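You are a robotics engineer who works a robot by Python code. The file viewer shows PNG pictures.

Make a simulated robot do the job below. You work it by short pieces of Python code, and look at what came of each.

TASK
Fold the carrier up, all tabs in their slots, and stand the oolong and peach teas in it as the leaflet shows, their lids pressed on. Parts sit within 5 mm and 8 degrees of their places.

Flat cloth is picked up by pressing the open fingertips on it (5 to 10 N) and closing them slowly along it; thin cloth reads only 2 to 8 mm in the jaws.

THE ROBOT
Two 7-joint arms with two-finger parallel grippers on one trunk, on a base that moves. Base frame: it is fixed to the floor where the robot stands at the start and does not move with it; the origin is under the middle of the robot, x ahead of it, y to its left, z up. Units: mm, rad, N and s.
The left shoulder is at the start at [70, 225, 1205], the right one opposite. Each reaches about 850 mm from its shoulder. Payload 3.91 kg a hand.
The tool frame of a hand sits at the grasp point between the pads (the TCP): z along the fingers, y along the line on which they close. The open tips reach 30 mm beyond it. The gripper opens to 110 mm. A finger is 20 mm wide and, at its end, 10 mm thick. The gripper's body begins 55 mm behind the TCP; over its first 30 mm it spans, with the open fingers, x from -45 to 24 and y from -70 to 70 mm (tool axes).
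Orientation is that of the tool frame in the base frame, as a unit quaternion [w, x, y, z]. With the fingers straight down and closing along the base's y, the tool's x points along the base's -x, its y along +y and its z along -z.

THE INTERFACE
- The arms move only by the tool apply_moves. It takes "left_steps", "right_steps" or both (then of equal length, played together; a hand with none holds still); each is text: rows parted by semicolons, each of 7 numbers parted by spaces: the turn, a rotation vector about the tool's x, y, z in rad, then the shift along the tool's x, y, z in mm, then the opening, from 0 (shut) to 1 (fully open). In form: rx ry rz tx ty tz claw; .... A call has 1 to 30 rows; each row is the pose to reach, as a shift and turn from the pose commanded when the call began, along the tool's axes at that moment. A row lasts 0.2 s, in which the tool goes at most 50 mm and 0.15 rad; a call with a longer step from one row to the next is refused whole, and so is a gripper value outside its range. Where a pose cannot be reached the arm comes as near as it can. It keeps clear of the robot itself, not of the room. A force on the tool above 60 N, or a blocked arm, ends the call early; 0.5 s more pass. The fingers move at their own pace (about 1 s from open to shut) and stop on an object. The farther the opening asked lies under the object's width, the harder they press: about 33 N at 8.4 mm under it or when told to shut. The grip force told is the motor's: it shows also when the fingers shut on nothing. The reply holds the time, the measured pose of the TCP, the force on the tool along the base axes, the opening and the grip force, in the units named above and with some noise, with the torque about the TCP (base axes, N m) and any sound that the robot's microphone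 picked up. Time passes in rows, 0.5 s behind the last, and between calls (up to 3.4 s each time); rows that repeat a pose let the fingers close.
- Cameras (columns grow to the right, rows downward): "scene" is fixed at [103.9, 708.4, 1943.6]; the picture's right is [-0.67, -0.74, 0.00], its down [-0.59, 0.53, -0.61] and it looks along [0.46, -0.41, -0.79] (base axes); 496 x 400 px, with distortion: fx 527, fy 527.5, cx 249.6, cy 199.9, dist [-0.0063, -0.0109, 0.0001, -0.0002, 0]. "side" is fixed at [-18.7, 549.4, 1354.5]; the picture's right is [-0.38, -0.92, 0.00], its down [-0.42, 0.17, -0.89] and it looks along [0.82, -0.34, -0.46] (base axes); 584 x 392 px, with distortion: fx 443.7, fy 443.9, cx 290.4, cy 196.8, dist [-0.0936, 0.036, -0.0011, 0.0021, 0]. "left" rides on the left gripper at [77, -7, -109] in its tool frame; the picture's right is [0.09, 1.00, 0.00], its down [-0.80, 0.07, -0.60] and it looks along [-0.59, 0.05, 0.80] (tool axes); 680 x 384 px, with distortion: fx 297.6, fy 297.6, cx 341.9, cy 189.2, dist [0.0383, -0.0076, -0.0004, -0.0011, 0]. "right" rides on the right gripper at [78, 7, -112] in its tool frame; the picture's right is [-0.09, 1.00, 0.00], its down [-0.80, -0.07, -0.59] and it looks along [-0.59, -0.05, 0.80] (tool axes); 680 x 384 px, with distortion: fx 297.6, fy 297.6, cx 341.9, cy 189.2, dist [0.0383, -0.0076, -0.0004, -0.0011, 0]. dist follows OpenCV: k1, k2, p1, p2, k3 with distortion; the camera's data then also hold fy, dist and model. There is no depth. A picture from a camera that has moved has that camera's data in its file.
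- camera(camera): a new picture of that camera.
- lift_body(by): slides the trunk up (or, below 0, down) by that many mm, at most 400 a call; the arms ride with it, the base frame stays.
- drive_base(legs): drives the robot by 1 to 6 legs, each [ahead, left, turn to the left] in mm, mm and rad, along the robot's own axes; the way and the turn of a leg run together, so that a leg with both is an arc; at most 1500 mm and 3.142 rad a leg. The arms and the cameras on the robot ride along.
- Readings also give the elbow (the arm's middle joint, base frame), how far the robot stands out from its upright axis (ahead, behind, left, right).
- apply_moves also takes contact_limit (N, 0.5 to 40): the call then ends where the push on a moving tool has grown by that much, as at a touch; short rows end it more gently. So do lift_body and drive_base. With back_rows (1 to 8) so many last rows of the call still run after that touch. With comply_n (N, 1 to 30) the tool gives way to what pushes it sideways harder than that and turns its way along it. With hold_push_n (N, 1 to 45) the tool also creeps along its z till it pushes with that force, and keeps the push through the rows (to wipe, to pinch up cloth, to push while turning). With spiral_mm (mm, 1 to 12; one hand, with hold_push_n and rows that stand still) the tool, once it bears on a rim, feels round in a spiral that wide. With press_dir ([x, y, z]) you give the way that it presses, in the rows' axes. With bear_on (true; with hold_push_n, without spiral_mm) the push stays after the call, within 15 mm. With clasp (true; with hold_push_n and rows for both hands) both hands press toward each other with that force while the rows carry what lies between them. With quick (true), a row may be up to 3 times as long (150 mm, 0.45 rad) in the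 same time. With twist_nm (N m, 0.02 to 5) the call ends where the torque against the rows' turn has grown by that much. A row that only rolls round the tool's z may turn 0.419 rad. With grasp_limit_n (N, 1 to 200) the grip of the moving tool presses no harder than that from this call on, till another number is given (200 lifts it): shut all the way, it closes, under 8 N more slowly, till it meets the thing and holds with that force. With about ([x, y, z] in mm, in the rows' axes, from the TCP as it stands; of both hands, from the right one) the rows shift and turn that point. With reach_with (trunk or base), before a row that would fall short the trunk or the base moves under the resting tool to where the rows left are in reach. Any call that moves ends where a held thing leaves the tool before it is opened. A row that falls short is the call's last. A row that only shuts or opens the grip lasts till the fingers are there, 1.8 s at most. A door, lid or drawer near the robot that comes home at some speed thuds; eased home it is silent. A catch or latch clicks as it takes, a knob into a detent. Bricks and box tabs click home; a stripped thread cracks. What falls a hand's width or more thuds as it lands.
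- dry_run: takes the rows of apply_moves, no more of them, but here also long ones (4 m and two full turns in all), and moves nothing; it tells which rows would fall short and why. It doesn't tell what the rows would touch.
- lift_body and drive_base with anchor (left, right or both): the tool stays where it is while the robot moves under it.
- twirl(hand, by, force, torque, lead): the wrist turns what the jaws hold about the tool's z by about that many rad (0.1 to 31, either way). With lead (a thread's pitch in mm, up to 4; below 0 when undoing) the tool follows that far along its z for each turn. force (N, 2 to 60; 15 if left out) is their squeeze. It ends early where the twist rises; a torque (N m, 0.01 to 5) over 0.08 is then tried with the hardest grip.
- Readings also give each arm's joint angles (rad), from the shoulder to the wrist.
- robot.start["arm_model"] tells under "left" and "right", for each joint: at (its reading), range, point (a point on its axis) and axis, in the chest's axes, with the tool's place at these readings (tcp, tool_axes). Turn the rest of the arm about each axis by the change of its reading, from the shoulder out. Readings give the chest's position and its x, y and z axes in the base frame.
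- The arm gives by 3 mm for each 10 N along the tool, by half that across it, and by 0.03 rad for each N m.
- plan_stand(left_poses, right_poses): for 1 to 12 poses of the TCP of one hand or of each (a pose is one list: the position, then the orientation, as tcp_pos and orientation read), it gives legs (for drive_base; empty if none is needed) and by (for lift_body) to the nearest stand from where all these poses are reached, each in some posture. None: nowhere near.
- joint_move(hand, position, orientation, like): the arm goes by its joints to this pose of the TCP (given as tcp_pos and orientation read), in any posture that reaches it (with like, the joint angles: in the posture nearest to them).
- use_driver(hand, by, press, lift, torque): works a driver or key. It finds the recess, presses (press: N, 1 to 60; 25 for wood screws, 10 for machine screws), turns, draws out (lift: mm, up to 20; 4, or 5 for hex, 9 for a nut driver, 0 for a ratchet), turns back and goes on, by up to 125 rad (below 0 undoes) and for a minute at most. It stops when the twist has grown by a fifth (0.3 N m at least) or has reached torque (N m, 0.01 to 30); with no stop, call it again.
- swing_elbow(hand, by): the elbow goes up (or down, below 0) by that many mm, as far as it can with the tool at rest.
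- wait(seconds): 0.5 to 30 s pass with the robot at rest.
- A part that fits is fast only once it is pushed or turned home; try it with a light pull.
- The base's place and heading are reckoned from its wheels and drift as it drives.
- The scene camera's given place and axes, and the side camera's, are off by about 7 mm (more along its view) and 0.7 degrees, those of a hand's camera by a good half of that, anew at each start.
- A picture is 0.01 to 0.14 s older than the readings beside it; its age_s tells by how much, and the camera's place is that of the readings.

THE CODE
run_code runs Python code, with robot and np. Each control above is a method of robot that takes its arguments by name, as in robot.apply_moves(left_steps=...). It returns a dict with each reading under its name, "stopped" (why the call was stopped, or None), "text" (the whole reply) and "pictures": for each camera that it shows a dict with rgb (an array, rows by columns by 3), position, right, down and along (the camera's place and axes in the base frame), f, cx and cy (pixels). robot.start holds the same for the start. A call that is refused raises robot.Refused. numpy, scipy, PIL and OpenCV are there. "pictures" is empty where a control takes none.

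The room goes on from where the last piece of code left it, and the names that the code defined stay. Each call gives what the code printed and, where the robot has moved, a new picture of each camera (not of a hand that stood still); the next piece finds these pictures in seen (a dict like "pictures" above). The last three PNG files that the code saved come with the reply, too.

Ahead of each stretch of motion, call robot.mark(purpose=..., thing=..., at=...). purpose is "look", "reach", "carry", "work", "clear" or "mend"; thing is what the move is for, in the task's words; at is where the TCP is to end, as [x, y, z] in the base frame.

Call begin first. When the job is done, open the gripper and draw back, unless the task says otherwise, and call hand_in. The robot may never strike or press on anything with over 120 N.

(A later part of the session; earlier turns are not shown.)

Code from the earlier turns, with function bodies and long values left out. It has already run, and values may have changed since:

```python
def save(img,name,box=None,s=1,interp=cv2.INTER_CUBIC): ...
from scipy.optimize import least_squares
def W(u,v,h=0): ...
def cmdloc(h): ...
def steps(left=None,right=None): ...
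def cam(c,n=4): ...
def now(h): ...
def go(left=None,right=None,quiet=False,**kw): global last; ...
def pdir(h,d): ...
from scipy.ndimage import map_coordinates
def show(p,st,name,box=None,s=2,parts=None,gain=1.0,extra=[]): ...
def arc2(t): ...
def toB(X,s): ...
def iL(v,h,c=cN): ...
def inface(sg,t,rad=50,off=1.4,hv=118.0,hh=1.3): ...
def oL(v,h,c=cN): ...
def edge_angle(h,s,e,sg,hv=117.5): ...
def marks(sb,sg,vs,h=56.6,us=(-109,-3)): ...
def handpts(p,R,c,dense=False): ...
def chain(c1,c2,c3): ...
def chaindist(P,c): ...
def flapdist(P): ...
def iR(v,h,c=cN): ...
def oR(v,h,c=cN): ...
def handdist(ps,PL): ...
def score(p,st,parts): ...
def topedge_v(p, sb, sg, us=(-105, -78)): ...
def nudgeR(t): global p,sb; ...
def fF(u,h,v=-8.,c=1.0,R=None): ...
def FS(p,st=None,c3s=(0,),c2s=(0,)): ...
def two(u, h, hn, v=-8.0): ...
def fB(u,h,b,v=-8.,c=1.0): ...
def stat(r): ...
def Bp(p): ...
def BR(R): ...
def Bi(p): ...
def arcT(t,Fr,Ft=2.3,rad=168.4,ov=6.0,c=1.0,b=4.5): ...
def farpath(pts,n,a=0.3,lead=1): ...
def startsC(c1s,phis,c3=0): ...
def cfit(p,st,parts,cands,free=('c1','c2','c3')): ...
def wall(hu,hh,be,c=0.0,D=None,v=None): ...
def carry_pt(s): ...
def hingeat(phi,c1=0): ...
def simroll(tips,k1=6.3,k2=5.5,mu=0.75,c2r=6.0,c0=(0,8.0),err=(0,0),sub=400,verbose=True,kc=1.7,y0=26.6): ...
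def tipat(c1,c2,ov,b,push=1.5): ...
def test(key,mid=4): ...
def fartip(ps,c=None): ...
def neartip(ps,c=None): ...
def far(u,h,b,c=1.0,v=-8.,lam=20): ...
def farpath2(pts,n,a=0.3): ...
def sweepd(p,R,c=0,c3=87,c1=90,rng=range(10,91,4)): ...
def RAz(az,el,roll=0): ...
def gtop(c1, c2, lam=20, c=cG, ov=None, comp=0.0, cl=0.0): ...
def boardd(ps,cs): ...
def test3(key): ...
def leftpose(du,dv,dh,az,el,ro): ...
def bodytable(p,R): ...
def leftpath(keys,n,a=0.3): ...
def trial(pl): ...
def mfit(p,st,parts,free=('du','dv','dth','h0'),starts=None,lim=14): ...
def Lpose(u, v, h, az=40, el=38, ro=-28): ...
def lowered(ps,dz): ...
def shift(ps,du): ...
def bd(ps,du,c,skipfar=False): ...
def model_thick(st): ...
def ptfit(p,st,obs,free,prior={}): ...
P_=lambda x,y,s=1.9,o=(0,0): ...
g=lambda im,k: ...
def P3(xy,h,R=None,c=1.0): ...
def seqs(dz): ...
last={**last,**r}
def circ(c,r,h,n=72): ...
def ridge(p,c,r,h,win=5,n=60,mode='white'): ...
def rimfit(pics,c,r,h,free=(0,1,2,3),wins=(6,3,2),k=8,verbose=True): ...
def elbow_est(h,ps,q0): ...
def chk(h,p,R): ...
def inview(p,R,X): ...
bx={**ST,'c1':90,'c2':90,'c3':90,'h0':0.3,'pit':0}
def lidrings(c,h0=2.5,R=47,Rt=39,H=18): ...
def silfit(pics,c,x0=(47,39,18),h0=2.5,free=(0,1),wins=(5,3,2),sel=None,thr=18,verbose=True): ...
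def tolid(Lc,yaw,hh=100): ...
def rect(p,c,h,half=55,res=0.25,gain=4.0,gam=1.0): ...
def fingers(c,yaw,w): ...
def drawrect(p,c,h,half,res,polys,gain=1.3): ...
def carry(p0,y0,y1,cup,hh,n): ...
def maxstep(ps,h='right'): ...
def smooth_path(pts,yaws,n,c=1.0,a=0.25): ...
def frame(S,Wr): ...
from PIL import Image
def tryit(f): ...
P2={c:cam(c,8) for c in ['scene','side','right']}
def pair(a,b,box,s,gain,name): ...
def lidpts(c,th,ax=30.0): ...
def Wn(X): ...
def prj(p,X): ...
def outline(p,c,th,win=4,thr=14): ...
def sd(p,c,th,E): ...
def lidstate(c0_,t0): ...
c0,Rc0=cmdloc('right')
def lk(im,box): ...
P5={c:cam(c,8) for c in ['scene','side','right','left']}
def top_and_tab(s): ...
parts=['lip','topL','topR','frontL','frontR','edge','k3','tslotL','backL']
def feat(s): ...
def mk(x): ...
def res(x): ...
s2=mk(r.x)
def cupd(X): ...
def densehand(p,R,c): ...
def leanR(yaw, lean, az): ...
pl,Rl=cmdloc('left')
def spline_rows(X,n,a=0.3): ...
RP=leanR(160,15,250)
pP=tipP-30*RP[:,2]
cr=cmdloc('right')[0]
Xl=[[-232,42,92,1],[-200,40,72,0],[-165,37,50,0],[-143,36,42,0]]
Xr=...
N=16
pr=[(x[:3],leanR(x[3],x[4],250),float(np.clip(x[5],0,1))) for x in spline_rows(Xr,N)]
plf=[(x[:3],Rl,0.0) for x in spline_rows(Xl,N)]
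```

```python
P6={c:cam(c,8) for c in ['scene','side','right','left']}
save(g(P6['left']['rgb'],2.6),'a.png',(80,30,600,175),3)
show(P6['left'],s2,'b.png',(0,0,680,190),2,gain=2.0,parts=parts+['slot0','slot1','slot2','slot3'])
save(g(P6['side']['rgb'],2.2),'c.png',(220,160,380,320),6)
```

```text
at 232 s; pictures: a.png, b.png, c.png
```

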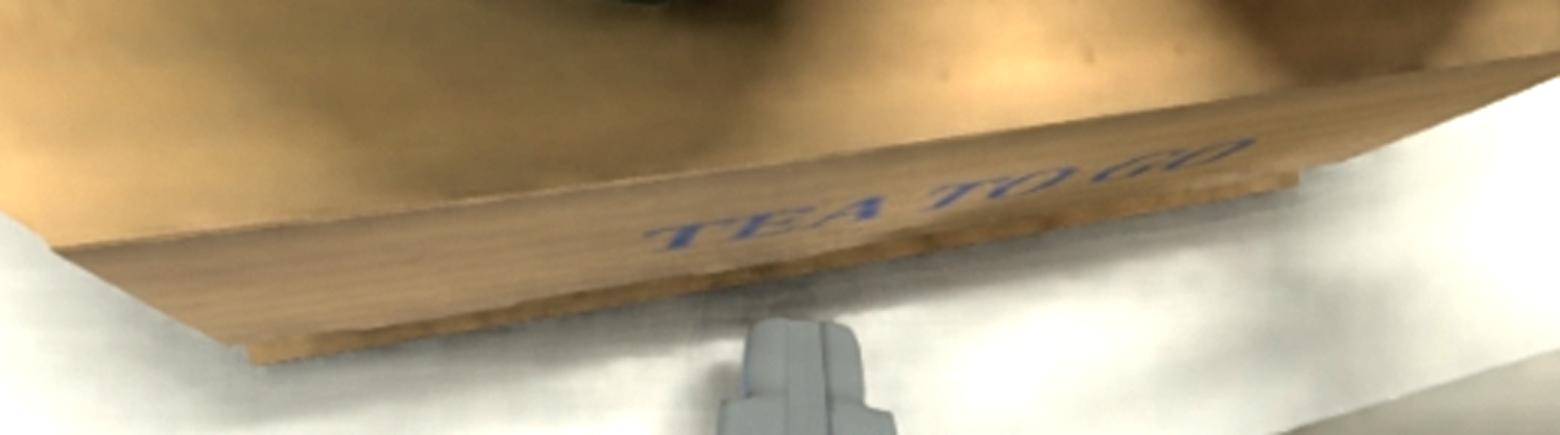

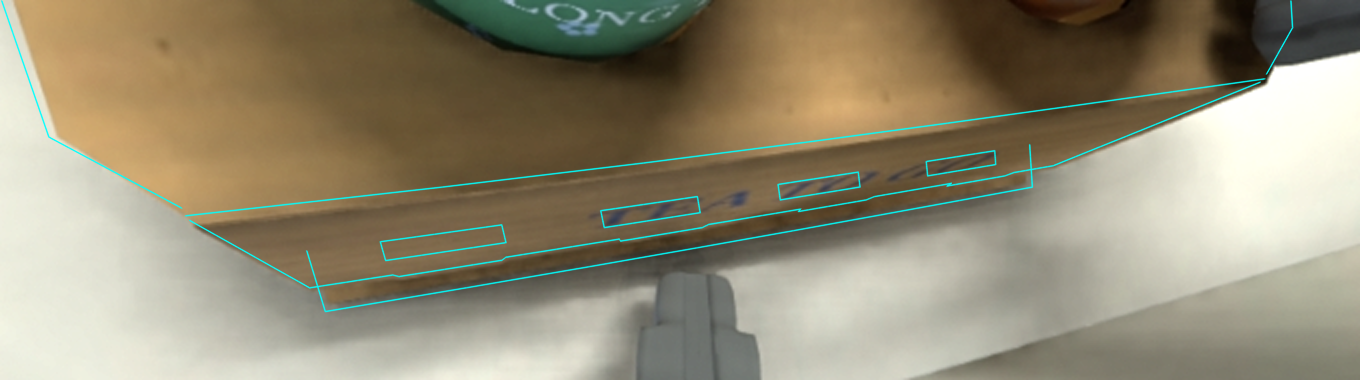

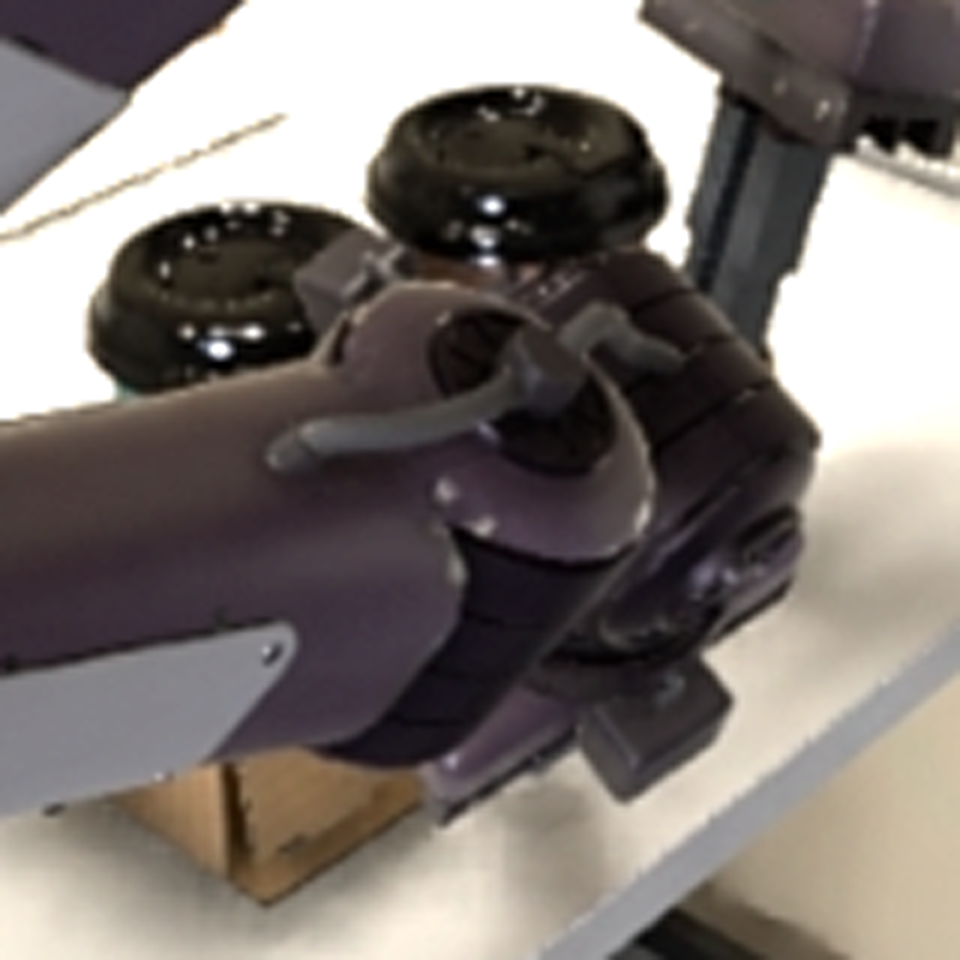

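```python
robot.mark(purpose="mend",thing="hold the carrier's top down",at=[float(x) for x in W(pP[0],pP[1],98)])
last['heard']=None
ps=[(pP-[0,0,d],RP,0.0) for d in (2,4,5,5,5,5,5,5)]
go(right=ps,hold_push_n=6,bear_on=True,press_dir=pdir('right',[0,0,-1]))
P7={c:cam(c,8) for c in ['scene','side','left']}
save(g(P7['left']['rgb'],2.6),'a.png',(80,30,600,175),3)
show(P7['left'],bx,'b.png',(0,0,680,190),2,gain=2.0,parts=parts+['slot0','slot1','slot2','slot3'])
save(g(P7['side']['rgb'],2.8),'c.png',(230,275,305,320),12)
```

```text
t 233.8 stopped None
left tcp [-148.3   32.9   42. ] cmd [-143.   36.   42.] drot [-0.85  1.65  0.16] F [ 0.8 -0.8 -0.4] T [ 0.    0.   -0.05] w 0.1 g 24.0 elbow [-251.  448.  307.] q [ 0.6   0.74 -1.74  2.08  0.08 -0.94 -1.62]
right tcp [ -93.9 -119.1   97. ] cmd [ -93.7 -120.3  104. ] drot [-0.04 -0.15 -0.22] F [-1.1 -1.3  6.3] T [-0.05  0.02  0.01] w 0.0 g 23.0 elbow [-201. -428.  475.] q [ 1.47  1.   -2.06  2.15 -0.83 -0.3  -1.8 ]
  > left_mean force: [0.08, -0.33, -0.17]
  > right_mean force: [0.32, -0.5, 4.65]
at 234 s; pictures: scene, right, side, a.png, b.png, c.png
```

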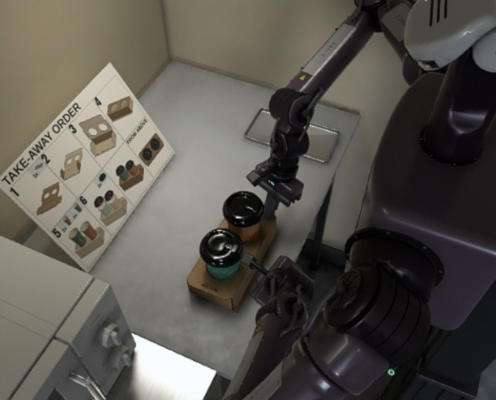

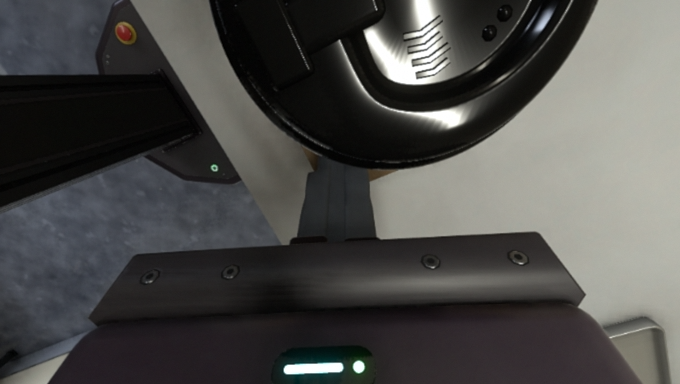

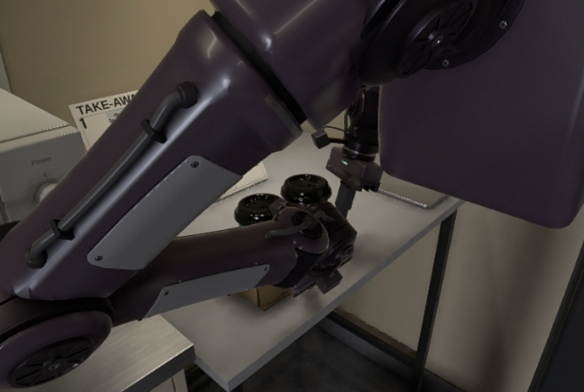

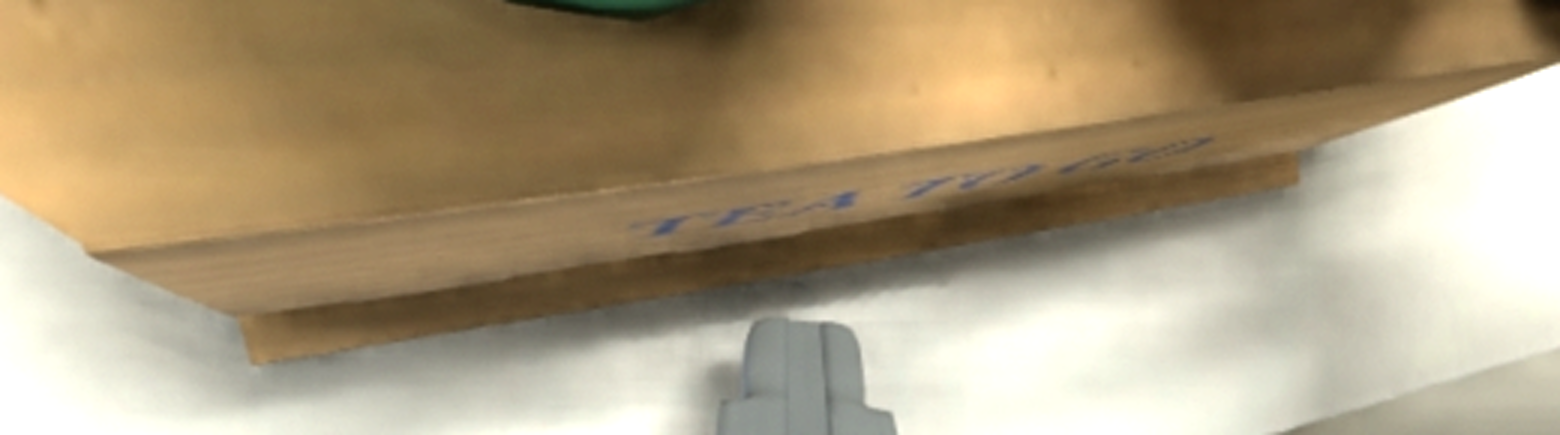

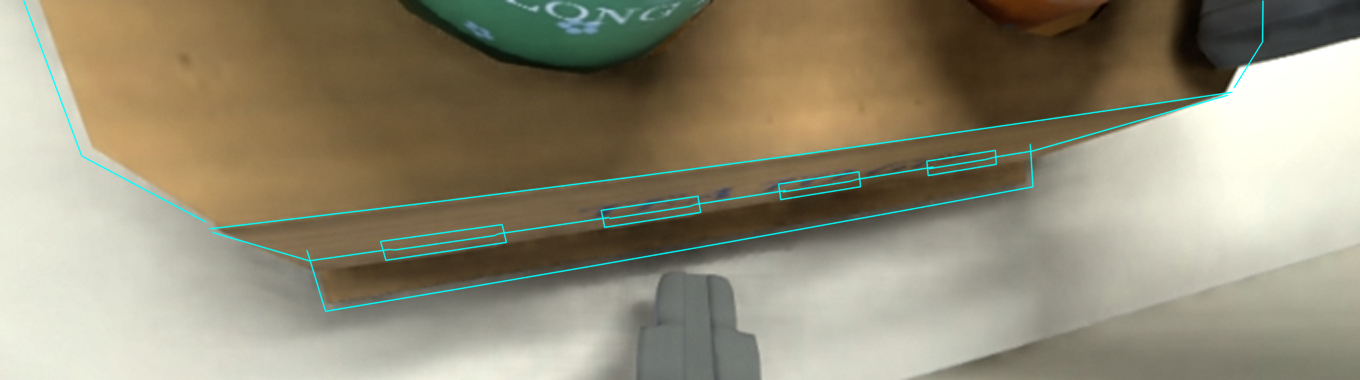

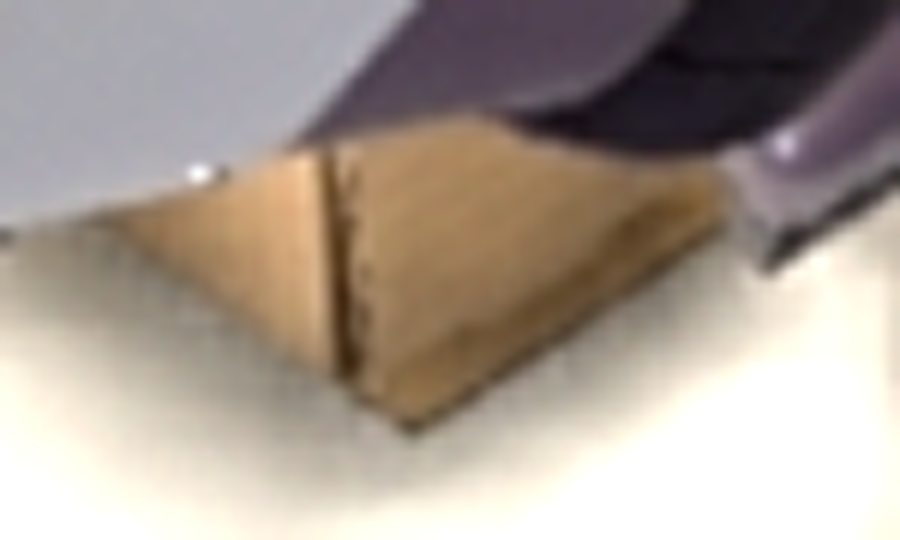

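```python
robot.mark(purpose="mend",thing="push the carrier's front tabs back into their slots",at=[float(x) for x in W(-130,33,42)])
last['heard']=None
us=[-141,-137,-133,-130.5]+list(np.arange(-129.6,-123.5,0.75))
go(left=[(np.array([u,36,42.]),Rl,0.0) for u in us],contact_limit=7)
P8={c:cam(c,8) for c in ['scene','side','left']}
save(g(P8['left']['rgb'],2.6),'a.png',(80,50,600,195),3)
show(P8['left'],bx,'b.png',(0,0,680,210),2,gain=2.0,parts=parts+['slot0','slot1','slot2','slot3'])
save(g(P8['side']['rgb'],2.8),'c.png',(230,275,305,320),12)
```

```text
t 236.7 stopped None
left tcp [-129.6   33.4   41.8] cmd [-123.6   36.    42. ] drot [-0.95  1.8   0.09] F [-3.3  1.  -0.1] T [0.02 0.05 0.02] w 0.1 g 24.0 elbow [-249.  449.  305.] q [ 0.6   0.74 -1.67  2.05 -0.04 -0.91 -1.56]
right tcp [ -93.  -120.8   97. ] cmd [ -93.9 -119.1   97. ] drot [-0.04 -0.2  -0.2 ] F [-0.3 -0.3  5.2] T [0.04 0.01 0.03] w 0.0 g 22.5 elbow [-201. -428.  475.] q [ 1.47  1.   -2.06  2.14 -0.83 -0.3  -1.8 ]
at 237 s; pictures: scene, left, side, a.png, b.png, c.png
```

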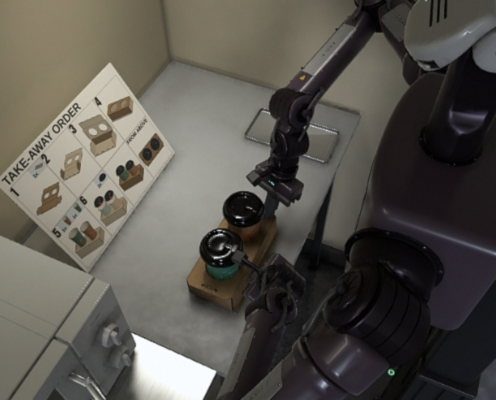

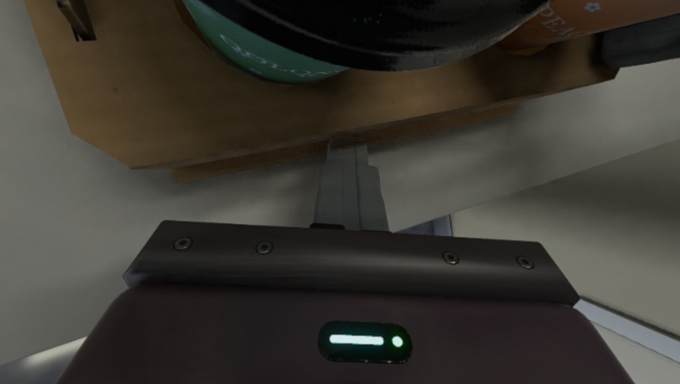

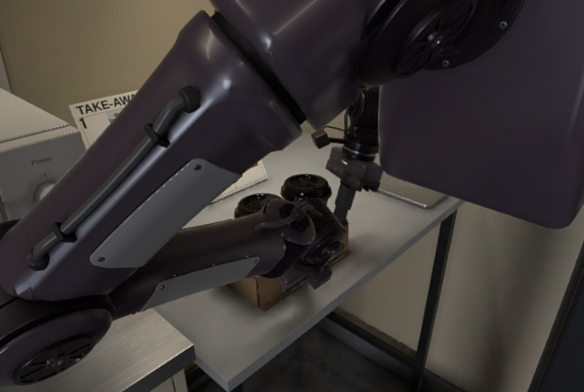

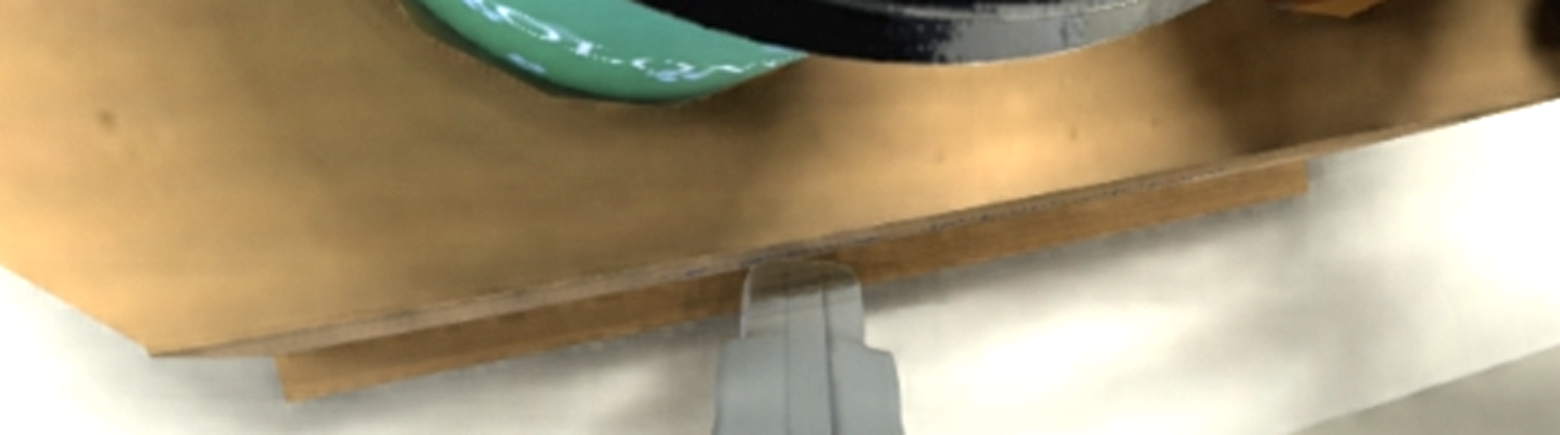

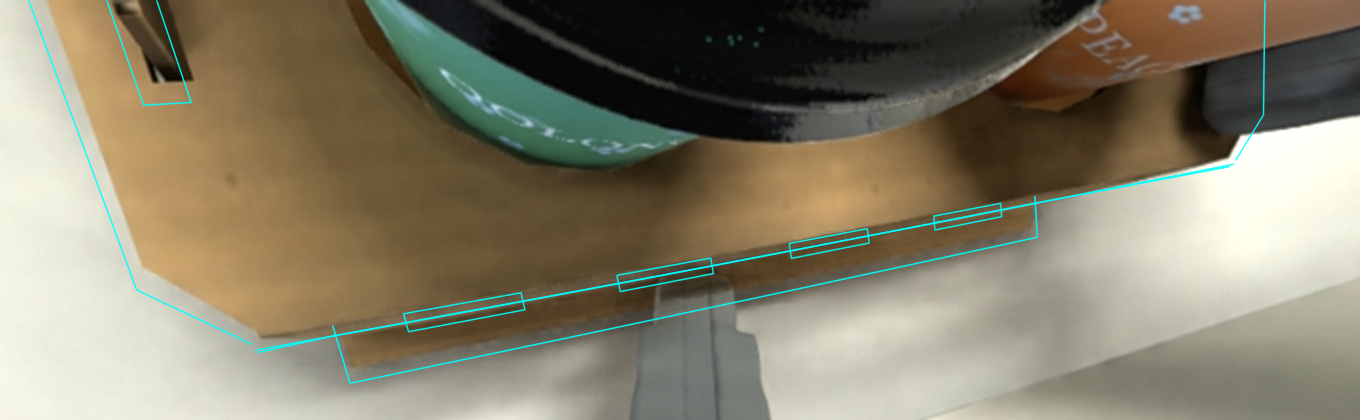

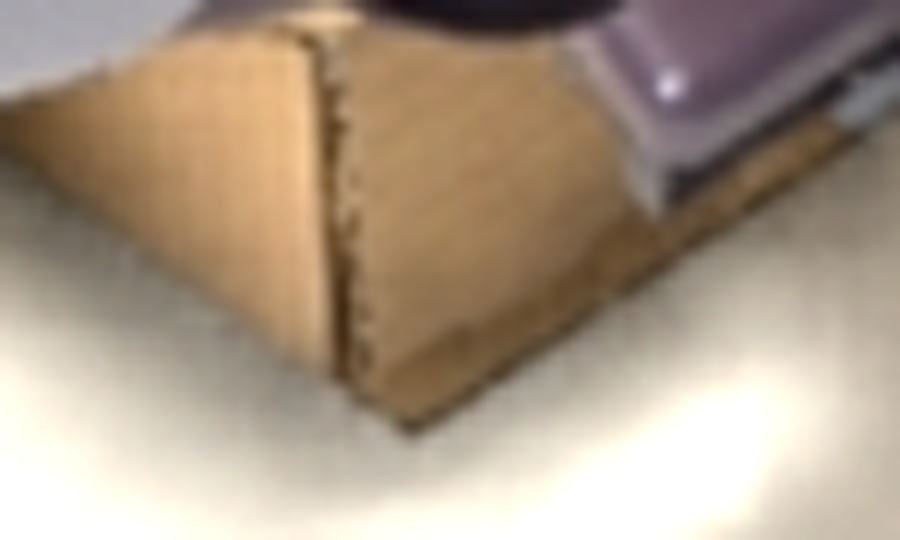

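```python
p_,R_=now('left'); print(cupd(densehand(p_,R_,0)),cupd(densehand(p_+[4,0,0],R_,0)))
last['heard']=None
us=list(np.arange(-123.0,-119.9,0.5))+[-120,-120]
go(left=[(np.array([u,36,42.]),Rl,0.0) for u in us],contact_limit=7)
P9={c:cam(c,8) for c in ['scene','side','left']}
save(g(P9['left']['rgb'],2.6),'a.png',(80,50,600,195),3)
pair(P8['side'],P9['side'],(230,270,305,320),9,2.8,'c.png')
```

```text
8.706030355040665 7.027211036792062
t 238.7 stopped None
left tcp [-127.6   33.2   40.4] cmd [-120.   36.   42.] drot [-0.63  1.85  0.1 ] F [-4.8  2.4  1.6] T [0.03 0.07 0.03] w 0.1 g 23.9 elbow [-248.  447.  308.] q [ 0.6   0.74 -1.66  2.05 -0.06 -0.91 -1.55]
right tcp [ -92.8 -119.4   95.1] cmd [ -93.9 -119.1   97. ] drot [ 0.01 -0.55 -0.2 ] F [ 1.5 -0.5  6.4] T [-0.05 -0.04 -0.03] w 0.0 g 22.2 elbow [-199. -433.  472.] q [ 1.47  1.01 -2.05  2.14 -0.83 -0.3  -1.8 ]
  > left_mean force: [-4.89, 0.12, 1.5]
  > right_mean force: [2.06, 0.06, 6.08]
at 239 s; pictures: scene, left, side, a.png, c.png
```

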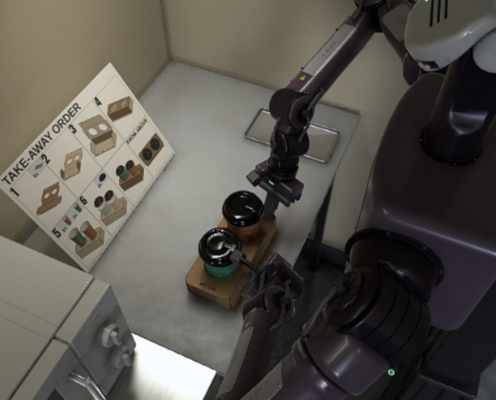

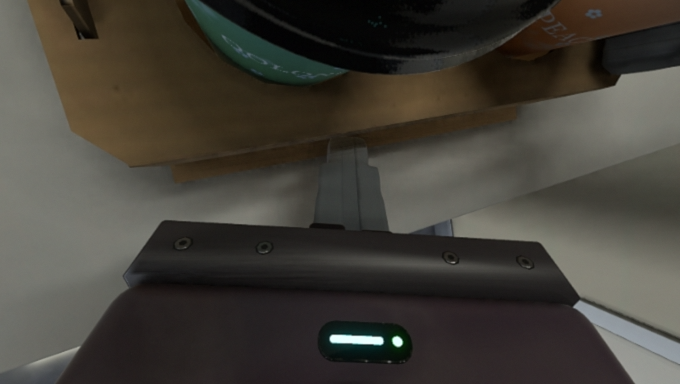

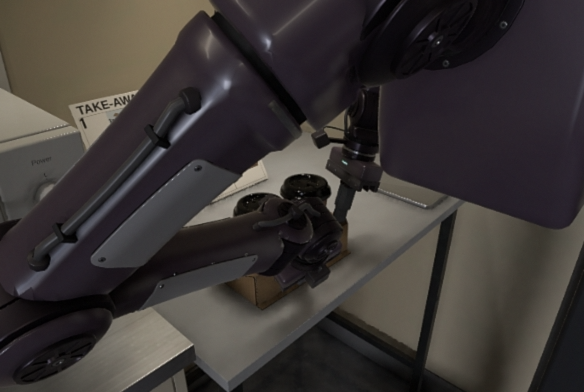

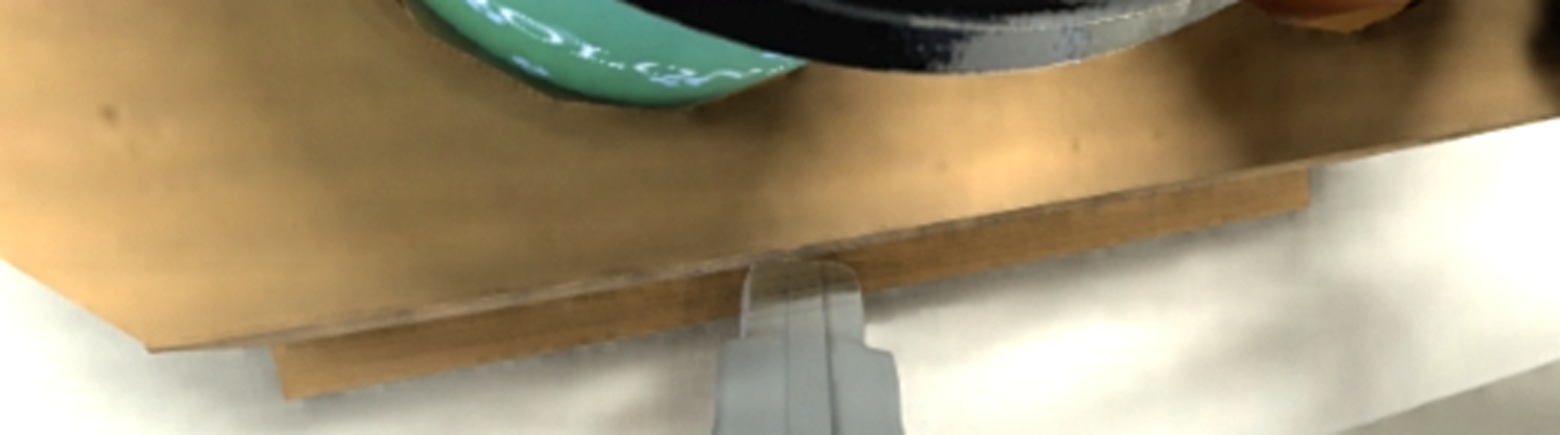

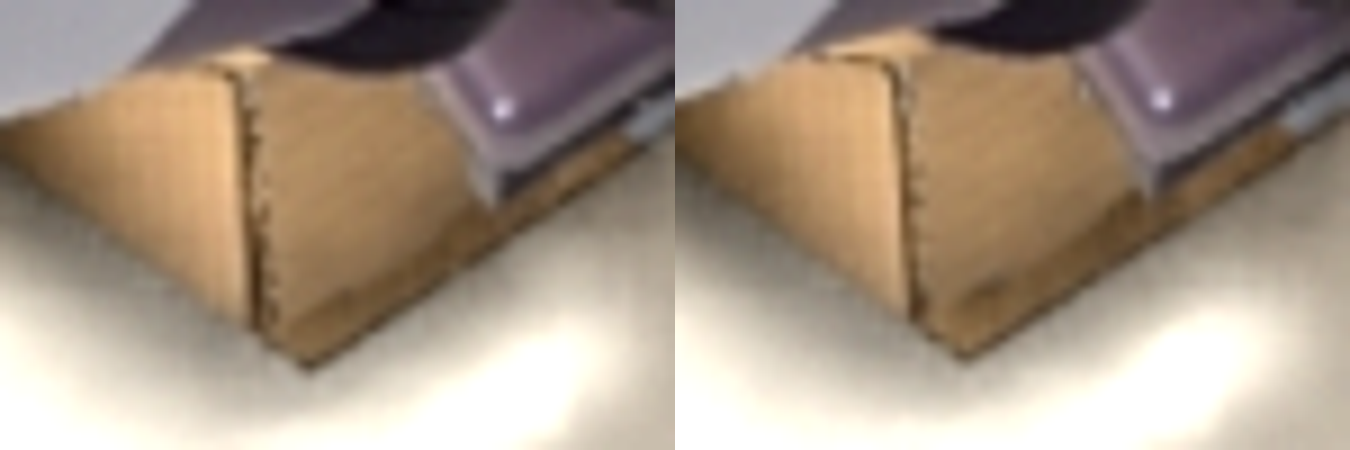

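```python
last['heard']=None
robot.mark(purpose="mend",thing="press the carrier's front tabs home",at=[float(x) for x in W(-93,-119.5,94)])
c0,Rq=cmdloc('right')
go(right=[(c0,Rq,0.0)]*6,hold_push_n=14,bear_on=True,press_dir=pdir('right',[0,0,-1]))
P10={c:cam(c,8) for c in ['scene','side','left']}
save(g(P10['left']['rgb'],2.6),'a.png',(20,0,660,195),2)
pair(P9['side'],P10['side'],(230,270,305,320),9,2.8,'c.png')
pair(P2['scene'],P10['scene'],(180,190,290,320),6,1.6,'scene.png')
```

```text
t 240.1 stopped None
left tcp [-127.6   33.1   40.4] cmd [-120.   36.   42.] drot [-0.62  1.8   0.12] F [-3.3  2.1  2.2] T [0.03 0.05 0.06] w 0.1 g 23.2 elbow [-248.  447.  308.] q [ 0.61  0.74 -1.66  2.05 -0.06 -0.91 -1.55]
right tcp [ -92.8 -119.4   94.9] cmd [ -93.9 -119.1   97. ] drot [ 0.01 -0.58 -0.19] F [ 0.6 -2.3 13.8] T [-0.07  0.03 -0.03] w 0.0 g 22.4 elbow [-202. -430.  475.] q [ 1.47  1.   -2.05  2.14 -0.83 -0.3  -1.8 ]
  > left_mean force: [-4.41, 0.54, 1.34]
  > right_mean force: [1.35, -0.83, 13.32]
at 240 s; pictures: scene, side, a.png, c.png, scene.png
```

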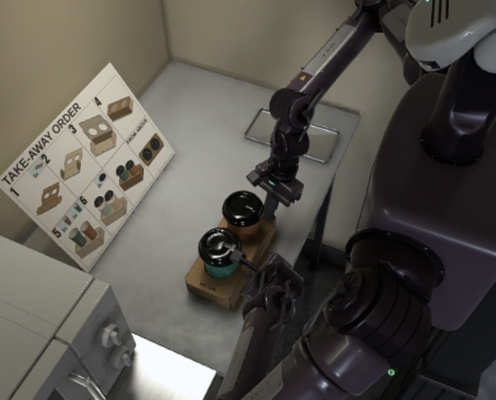

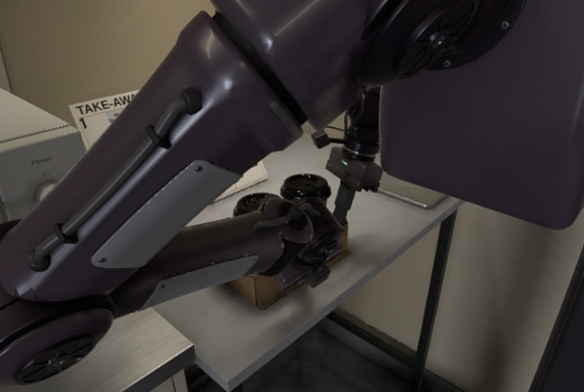

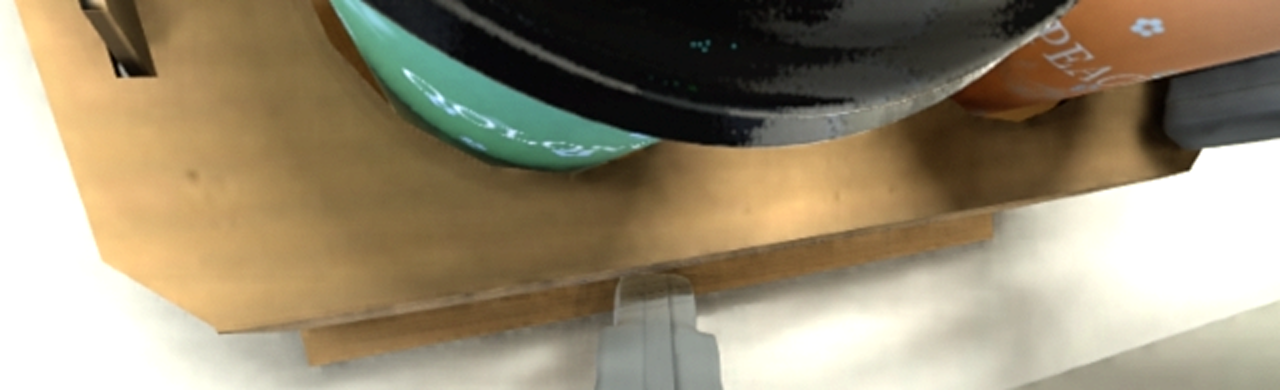

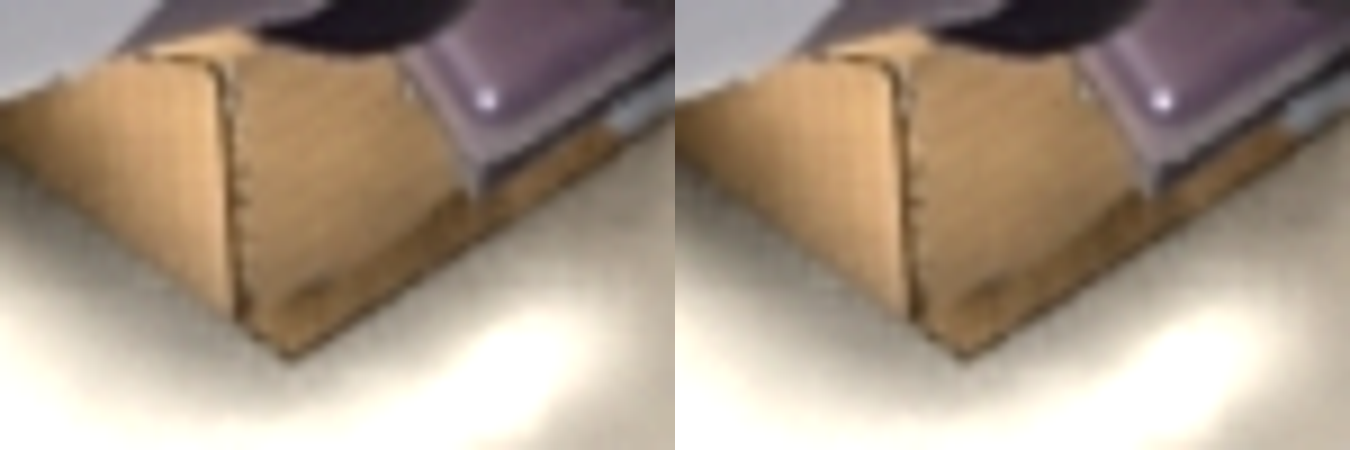

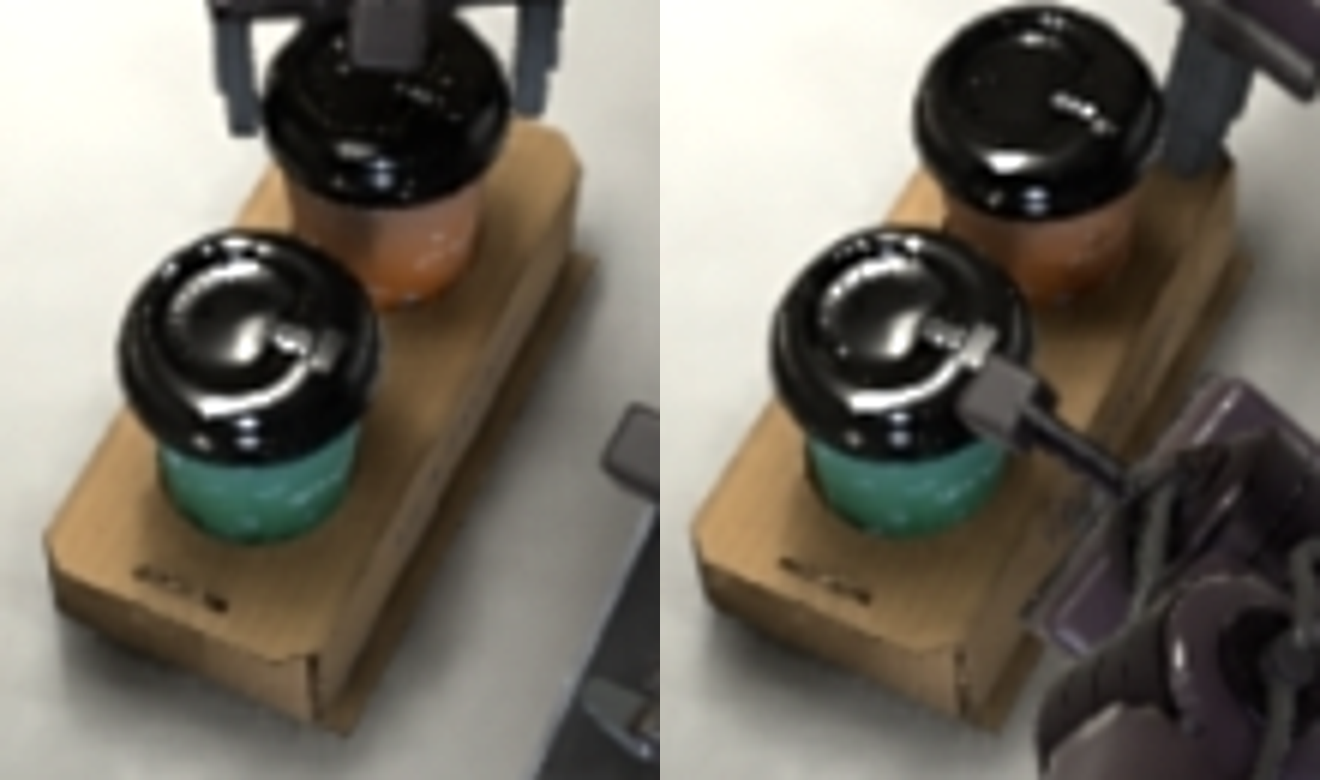

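```python
def lk2(refp,p,box,x0=(0,0)):
    a_=np.asarray(refp['rgb'],float).mean(2); im=np.asarray(p['rgb'],float).mean(2)
    X0,Y0,X1,Y1=box; yy,xx=np.mgrid[Y0:Y1,X0:X1].astype(float); a=a_[Y0:Y1,X0:X1].ravel()
    r=least_squares(lambda x:x[2]*map_coordinates(im,[yy.ravel()+x[1],xx.ravel()+x[0]],order=3)+x[3]-a,[x0[0],x0[1],1,0],x_scale=[1,1,.1,10])
    return np.round(r.x[:2],2).tolist(),round(float(np.std(r.fun)),1)
for nm,PP_ in (('P5',P5),('P7',P7),('P8',P8),('P9',P9),('P10',P10)):
    p=PP_['scene']; x0=(-1.5,-0.7) if nm in('P9','P10') else (0,0)
    print(nm,'corner',lk2(P2['scene'],p,(222,292,236,303),x0),'slot',lk2(P2['scene'],p,(200,281,221,294),x0),'lip',lk2(P2['scene'],p,(233,308,242,316),x0),'backtop',lk2(P2['scene'],p,(184,275,195,288),x0),'backbot',lk2(P2['scene'],p,(185,287,197,298),x0),'Rlip',lk2(P2['scene'],p,(275,228,284,240),x0))
pair(P2['scene'],P10['scene'],(195,275,255,320),11,1.9,'scene.png')
pair(P2['scene'],P10['scene'],(250,205,290,255),14,1.9,'scene2.png')
```

```text
P5 corner ([-0.34, -1.98], 3.1) slot ([-0.59, -1.03], 4.9) lip ([0.23, -0.11], 1.7) backtop ([-0.28, -0.36], 2.9) backbot ([-0.23, -0.47], 2.9) Rlip ([0.55, 1.53], 7.9)
P7 corner ([-0.24, -0.51], 3.6) slot ([-0.4, -0.33], 2.7) lip ([0.05, -0.0], 1.1) backtop ([-0.51, -0.33], 3.2) backbot ([-0.17, 0.0], 2.2) Rlip ([0.78, -1.94], 5.1)
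P8 corner ([-0.34, -0.7], 4.3) slot ([-0.46, -0.35], 2.9) lip ([0.02, -0.02], 1.2) backtop ([-0.67, -0.41], 3.6) backbot ([-0.21, -0.04], 2.3) Rlip ([0.85, -2.02], 5.3)
P9 corner ([-2.3, -1.27], 4.9) slot ([-2.42, -1.38], 3.8) lip ([-1.57, -0.31], 2.1) backtop ([-2.11, -1.5], 3.1) backbot ([-1.66, -1.22], 3.5) Rlip ([0.22, -1.71], 4.6)
P10 corner ([-2.28, -1.25], 4.9) slot ([-2.38, -1.38], 3.8) lip ([-1.69, -0.41], 2.1) backtop ([-2.13, -1.53], 3.3) backbot ([-1.68, -1.24], 3.7) Rlip ([0.29, -1.8], 4.7)
at 240 s; pictures: scene.png, scene2.png
```

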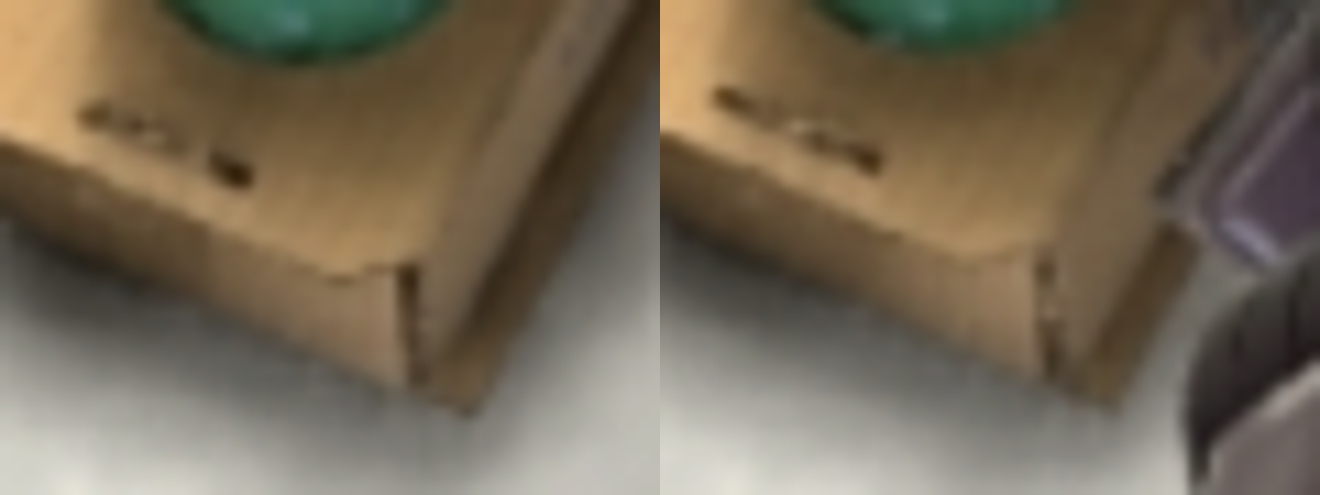

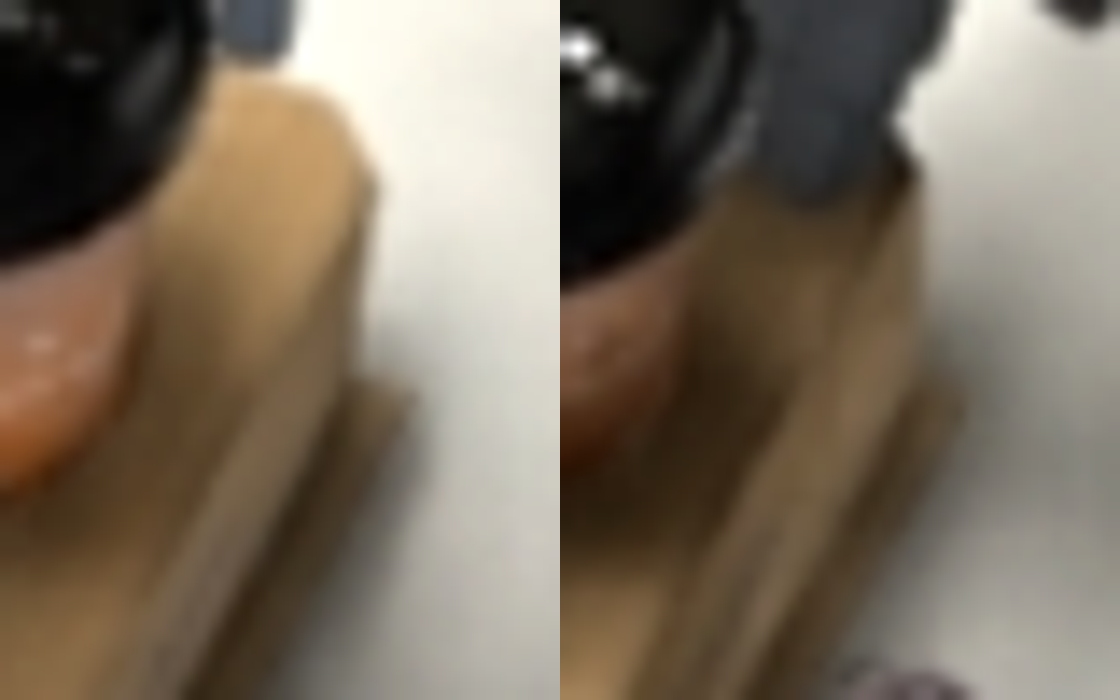

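```python
last['heard']=None
robot.mark(purpose="mend",thing="ease off the carrier's front wall",at=[float(x) for x in W(-146,33,43)])
go(left=[(np.array([u,36,h_]),Rl,0.0) for u,h_ in ((-122,42),(-126,42),(-132,42.5),(-138,43),(-142,43),(-143,43))])
P11={c:cam(c,8) for c in ['scene','side','left']}
p=P11['scene']; x0=(-1.5,-0.7)
def lkall(p,x0=(-1.5,-0.7)):
    print('corner',lk2(P2['scene'],p,(222,292,236,303),x0),'slot',lk2(P2['scene'],p,(200,281,221,294),x0),'lip',lk2(P2['scene'],p,(233,308,242,316),x0),'backtop',lk2(P2['scene'],p,(184,275,195,288),x0),'backbot',lk2(P2['scene'],p,(185,287,197,298),x0))
lkall(p)
Image.fromarray(np.vstack([np.array(Image.fromarray(np.clip(g(q['left']['rgb'],2.6),0,255).astype(np.uint8)).crop((80,50,600,175)).resize((1560,375),Image.BICUBIC)) for q in (P7,P11)])).save('a.png')
pair(P7['side'],P11['side'],(230,270,305,320),9,2.8,'c.png')
```

```text
t 242.2 stopped None
left tcp [-147.2   32.6   42.9] cmd [-143.   36.   43.] drot [-0.84  1.59  0.11] F [-0.1 -1.4  0.1] T [-0.03  0.03  0.01] w 0.1 g 22.9 elbow [-252.  453.  306.] q [ 0.6   0.74 -1.73  2.08  0.07 -0.93 -1.62]
right tcp [ -92.8 -119.5   94.9] cmd [ -92.8 -119.4   94.9] drot [ 0.06 -0.52 -0.16] F [ 0.9 -1.9 13.4] T [-0.06  0.03  0.  ] w 0.0 g 22.7 elbow [-202. -430.  475.] q [ 1.47  1.   -2.05  2.14 -0.83 -0.3  -1.8 ]
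corner ([-2.26, -1.28], 4.2) slot ([-2.39, -1.38], 3.8) lip ([-1.68, -0.4], 2.1) backtop ([-2.13, -1.53], 3.2) backbot ([-1.67, -1.22], 3.8)
at 242 s; pictures: scene, left, side, a.png, c.png
```

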